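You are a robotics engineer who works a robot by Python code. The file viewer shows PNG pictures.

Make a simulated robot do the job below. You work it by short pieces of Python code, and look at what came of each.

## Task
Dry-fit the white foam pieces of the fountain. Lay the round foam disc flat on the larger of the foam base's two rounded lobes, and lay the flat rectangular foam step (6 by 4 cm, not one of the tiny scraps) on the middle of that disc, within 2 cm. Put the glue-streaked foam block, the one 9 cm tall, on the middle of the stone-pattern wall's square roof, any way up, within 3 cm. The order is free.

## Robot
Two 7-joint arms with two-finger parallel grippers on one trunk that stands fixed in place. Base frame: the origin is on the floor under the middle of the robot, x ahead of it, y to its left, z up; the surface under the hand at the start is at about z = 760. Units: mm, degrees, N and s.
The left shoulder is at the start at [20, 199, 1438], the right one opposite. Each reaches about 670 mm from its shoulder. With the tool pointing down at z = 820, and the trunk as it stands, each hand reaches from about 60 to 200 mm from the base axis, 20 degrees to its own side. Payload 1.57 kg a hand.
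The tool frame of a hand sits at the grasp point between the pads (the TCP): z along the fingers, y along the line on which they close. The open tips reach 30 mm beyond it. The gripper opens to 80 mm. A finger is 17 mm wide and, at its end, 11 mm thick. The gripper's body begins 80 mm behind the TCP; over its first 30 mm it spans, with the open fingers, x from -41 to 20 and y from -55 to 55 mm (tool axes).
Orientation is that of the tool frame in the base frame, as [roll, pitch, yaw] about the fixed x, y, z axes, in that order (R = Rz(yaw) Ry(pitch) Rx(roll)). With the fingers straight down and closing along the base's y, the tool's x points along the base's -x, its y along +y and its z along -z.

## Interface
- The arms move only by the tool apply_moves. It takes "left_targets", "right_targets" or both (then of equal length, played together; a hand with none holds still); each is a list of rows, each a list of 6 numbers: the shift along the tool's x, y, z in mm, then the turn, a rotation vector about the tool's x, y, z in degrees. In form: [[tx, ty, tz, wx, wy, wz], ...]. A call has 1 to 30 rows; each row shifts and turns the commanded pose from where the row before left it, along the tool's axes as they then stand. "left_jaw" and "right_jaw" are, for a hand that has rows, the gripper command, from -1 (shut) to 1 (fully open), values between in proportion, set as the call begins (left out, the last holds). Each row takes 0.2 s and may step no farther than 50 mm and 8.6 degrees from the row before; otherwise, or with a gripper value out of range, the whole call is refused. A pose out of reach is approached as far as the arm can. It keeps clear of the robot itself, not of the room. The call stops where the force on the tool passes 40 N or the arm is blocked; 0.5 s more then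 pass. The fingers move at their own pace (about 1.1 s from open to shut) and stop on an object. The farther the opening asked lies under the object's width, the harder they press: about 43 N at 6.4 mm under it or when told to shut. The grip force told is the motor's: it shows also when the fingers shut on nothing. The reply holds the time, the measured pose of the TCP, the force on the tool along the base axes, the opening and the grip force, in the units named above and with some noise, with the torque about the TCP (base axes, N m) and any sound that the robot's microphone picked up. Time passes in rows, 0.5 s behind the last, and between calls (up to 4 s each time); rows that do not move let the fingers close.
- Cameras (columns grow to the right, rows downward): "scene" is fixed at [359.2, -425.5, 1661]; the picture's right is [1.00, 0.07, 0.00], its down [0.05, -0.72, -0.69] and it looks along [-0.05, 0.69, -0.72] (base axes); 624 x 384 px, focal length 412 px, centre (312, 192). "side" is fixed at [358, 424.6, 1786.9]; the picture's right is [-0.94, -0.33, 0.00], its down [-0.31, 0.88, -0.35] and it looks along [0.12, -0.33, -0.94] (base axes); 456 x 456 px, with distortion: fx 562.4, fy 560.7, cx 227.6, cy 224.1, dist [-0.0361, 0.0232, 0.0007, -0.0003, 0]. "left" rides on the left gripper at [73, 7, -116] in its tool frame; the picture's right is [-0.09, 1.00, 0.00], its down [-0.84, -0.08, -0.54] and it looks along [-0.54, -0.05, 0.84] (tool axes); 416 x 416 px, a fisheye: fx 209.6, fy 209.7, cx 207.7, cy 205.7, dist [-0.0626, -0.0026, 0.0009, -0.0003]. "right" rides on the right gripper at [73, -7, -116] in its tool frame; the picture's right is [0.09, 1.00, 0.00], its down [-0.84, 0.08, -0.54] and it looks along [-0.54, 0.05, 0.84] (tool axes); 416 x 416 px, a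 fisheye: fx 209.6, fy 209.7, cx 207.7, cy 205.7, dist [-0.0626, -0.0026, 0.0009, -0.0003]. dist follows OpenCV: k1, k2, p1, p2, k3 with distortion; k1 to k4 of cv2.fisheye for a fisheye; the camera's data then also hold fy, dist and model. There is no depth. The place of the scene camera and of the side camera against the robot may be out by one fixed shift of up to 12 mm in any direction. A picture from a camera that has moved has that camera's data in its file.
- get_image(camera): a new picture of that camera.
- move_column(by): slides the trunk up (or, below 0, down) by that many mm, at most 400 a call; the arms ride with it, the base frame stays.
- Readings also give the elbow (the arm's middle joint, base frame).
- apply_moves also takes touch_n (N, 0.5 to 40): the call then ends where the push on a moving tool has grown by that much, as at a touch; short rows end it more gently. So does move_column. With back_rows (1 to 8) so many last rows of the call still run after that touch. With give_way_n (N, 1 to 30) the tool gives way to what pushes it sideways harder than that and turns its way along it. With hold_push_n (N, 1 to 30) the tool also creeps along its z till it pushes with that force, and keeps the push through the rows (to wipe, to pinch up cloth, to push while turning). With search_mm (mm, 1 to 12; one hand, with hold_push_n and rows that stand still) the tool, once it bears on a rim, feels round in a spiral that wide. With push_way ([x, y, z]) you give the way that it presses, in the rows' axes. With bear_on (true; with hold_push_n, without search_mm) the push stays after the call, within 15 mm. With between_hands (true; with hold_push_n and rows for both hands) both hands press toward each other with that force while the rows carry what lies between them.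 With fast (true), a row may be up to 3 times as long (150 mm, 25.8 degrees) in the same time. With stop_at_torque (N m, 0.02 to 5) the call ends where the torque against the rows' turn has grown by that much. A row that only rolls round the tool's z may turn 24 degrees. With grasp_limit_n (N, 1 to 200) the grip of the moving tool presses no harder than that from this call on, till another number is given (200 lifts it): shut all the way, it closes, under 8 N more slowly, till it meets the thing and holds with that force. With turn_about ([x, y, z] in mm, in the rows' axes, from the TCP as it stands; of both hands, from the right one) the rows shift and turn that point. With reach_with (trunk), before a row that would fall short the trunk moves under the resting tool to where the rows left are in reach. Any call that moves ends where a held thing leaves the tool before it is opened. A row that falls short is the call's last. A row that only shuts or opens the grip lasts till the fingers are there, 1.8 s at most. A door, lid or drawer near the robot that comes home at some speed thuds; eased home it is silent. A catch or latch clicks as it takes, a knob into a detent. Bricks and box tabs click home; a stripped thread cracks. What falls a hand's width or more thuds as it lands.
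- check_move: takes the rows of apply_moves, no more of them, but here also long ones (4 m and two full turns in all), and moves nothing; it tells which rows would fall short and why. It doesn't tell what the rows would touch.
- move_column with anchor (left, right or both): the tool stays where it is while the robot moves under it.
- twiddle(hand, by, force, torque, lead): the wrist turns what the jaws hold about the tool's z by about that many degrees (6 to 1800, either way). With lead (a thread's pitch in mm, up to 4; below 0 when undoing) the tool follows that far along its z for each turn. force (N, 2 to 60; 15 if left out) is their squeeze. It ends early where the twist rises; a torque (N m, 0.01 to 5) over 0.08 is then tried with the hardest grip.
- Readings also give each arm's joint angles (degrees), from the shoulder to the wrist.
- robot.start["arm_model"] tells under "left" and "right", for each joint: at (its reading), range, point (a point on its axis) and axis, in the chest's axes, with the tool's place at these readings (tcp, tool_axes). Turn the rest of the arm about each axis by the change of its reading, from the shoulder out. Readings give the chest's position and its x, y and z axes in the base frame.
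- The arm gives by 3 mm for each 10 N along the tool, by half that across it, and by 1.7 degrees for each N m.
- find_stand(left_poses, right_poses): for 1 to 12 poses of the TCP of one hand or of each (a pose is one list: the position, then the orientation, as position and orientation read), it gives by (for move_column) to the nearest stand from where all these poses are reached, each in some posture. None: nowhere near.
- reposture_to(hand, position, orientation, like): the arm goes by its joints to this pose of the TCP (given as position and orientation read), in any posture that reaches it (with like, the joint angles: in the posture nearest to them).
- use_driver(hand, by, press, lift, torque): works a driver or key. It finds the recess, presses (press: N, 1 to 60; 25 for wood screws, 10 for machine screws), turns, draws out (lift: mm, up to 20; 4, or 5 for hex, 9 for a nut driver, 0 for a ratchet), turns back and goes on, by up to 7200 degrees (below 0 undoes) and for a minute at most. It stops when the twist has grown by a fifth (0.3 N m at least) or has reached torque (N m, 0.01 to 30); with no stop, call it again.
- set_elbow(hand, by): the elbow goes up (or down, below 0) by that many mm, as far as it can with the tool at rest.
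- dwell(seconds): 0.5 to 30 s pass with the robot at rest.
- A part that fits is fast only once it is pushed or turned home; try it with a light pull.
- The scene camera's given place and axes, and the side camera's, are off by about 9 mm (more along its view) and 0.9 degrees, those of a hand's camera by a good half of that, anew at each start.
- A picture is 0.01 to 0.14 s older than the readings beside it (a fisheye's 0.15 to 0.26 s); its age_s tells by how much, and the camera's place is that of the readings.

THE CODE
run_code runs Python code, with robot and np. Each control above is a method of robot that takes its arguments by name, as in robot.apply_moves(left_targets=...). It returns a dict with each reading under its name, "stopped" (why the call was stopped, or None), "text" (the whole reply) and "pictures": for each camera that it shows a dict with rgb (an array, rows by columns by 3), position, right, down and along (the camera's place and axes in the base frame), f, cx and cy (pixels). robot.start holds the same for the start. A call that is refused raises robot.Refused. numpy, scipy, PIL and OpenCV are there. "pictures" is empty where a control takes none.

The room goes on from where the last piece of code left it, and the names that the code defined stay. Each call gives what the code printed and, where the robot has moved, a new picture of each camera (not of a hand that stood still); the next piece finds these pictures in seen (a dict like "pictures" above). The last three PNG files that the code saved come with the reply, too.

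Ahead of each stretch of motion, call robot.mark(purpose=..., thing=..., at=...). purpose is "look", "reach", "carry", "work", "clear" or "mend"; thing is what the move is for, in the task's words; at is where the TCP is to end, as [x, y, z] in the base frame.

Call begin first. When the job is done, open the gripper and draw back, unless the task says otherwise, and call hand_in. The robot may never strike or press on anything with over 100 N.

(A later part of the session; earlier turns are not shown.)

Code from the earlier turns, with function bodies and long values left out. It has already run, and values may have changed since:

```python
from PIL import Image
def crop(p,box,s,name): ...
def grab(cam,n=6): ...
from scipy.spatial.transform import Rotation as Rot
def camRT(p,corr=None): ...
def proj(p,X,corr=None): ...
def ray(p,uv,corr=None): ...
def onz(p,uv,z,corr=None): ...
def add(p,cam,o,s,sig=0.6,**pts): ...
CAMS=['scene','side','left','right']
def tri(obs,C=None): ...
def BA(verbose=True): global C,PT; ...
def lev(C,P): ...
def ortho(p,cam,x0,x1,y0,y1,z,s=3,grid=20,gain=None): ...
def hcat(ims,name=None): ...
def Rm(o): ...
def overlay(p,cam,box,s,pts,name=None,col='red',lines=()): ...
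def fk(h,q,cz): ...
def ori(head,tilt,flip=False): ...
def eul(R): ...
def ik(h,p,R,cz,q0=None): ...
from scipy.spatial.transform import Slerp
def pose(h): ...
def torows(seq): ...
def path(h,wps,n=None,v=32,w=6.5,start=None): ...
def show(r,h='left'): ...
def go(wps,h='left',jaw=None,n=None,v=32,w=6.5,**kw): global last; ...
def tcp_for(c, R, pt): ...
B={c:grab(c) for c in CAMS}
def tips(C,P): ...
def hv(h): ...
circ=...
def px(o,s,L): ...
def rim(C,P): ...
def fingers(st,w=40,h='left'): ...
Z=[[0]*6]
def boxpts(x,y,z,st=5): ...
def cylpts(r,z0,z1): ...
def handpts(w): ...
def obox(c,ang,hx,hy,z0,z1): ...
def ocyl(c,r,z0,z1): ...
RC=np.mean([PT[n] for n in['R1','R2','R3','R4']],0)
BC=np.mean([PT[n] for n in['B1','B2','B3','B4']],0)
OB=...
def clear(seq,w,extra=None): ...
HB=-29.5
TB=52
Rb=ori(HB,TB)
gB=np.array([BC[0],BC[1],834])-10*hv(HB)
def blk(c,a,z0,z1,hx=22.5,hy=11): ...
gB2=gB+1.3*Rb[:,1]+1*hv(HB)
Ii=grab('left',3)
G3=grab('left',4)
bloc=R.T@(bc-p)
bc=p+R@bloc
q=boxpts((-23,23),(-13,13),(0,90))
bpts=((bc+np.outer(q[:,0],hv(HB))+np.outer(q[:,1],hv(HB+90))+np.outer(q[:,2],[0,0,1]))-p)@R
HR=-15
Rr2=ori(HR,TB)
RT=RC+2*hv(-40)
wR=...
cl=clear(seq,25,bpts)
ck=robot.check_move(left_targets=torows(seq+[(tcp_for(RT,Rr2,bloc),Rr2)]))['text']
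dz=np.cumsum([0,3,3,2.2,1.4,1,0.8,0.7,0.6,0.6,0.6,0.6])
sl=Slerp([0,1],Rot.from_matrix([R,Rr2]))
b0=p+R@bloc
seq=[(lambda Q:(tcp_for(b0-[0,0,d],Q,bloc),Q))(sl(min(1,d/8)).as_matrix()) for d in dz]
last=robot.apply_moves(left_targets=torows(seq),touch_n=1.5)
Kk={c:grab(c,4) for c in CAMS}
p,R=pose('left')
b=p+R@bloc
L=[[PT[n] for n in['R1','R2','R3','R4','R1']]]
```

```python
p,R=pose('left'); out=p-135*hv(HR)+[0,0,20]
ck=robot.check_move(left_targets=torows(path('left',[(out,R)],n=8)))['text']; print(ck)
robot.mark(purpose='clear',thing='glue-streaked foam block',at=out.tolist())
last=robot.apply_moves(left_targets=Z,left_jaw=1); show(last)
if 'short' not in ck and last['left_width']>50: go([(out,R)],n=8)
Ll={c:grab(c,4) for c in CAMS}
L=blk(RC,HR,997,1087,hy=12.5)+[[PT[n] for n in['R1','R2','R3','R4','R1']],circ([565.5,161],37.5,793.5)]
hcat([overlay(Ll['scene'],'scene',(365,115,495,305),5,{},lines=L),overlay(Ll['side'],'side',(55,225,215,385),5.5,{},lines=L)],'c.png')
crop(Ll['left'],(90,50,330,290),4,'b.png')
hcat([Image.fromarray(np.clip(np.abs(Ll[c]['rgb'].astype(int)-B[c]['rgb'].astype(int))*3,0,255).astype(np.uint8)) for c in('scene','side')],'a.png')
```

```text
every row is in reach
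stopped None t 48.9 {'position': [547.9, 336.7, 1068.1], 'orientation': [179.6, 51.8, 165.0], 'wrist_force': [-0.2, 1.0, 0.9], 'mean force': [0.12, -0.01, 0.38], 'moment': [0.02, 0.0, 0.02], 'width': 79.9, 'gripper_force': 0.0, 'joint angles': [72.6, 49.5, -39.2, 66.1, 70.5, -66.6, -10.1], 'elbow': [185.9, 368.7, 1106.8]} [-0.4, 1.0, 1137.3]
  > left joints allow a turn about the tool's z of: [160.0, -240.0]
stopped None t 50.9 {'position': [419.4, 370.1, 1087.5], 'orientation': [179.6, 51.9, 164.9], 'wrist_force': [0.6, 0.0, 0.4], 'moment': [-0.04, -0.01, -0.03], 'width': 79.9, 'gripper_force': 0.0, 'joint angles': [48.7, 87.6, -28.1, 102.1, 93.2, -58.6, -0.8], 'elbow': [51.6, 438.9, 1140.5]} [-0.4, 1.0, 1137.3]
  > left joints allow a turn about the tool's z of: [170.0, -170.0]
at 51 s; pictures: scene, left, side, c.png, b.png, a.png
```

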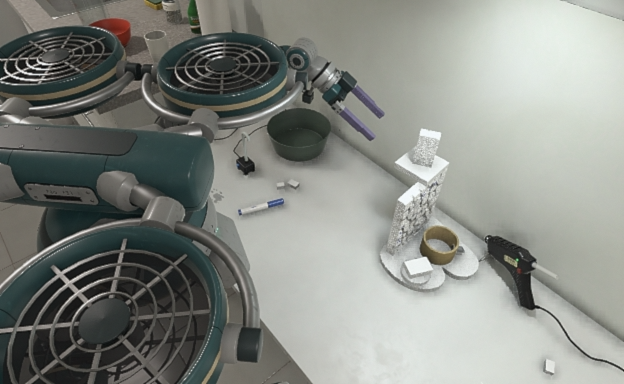

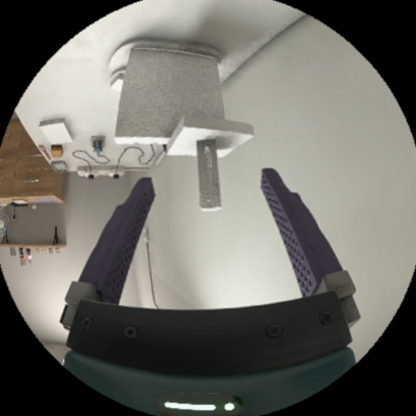

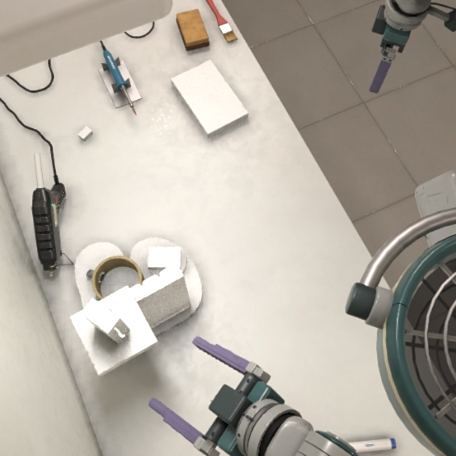

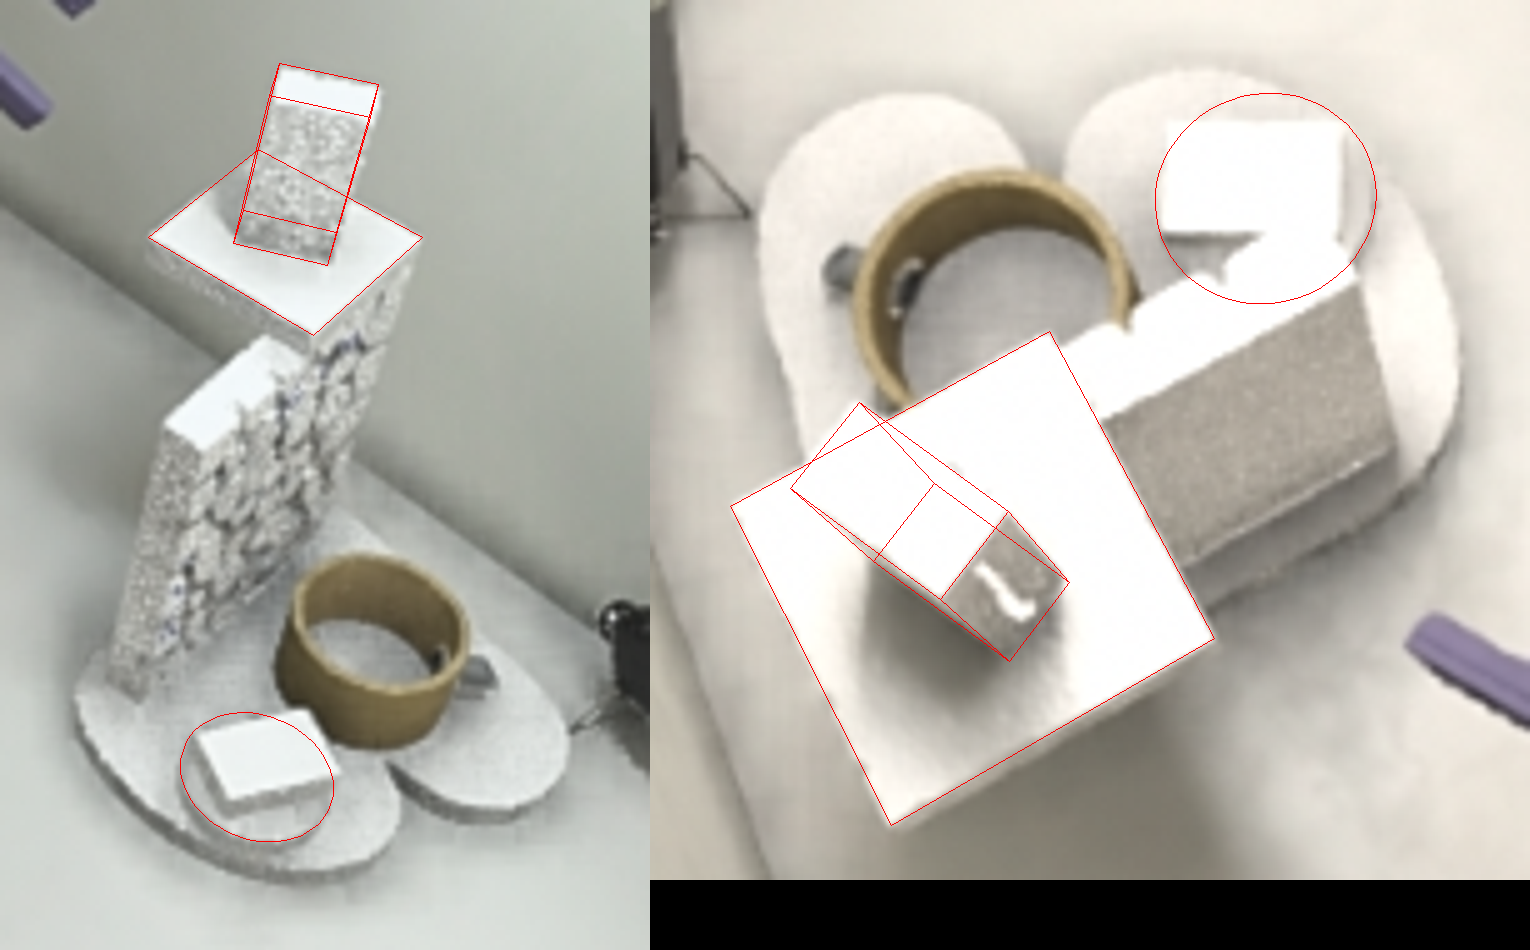

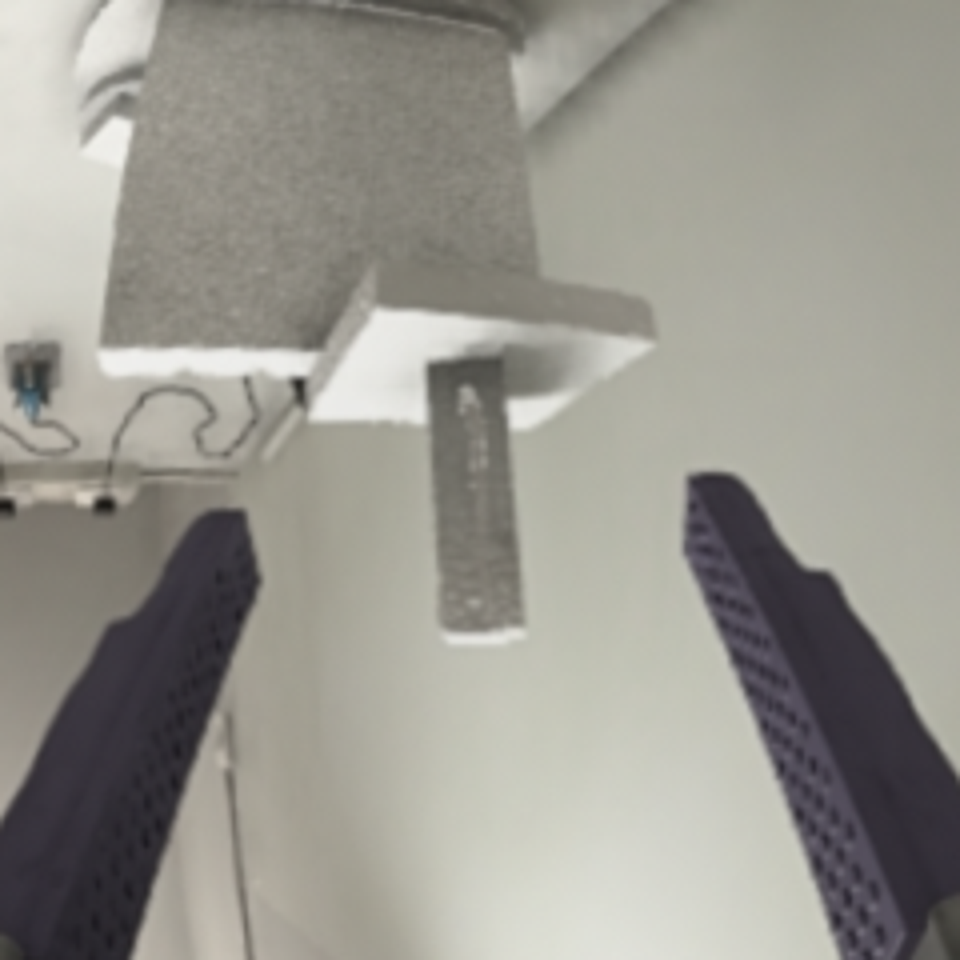

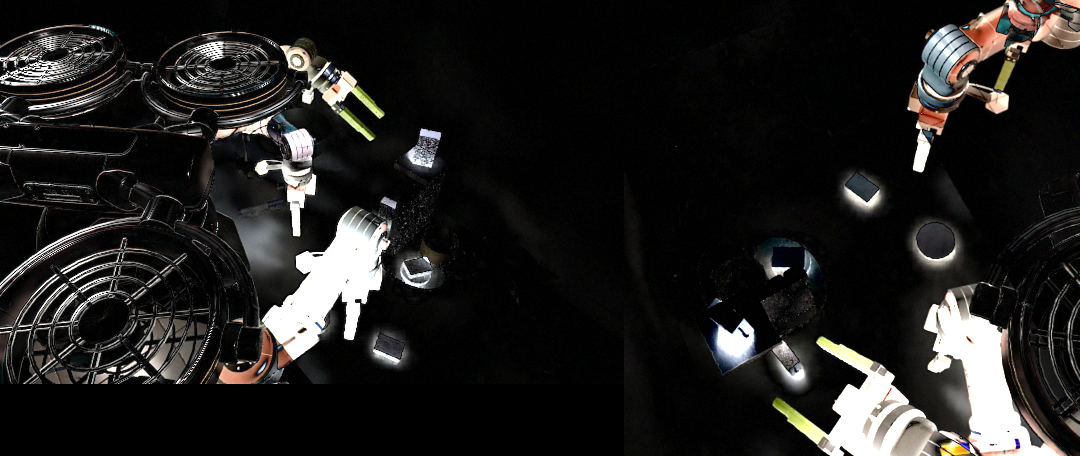

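Request:
hand_in()

```text
Handed in.
```

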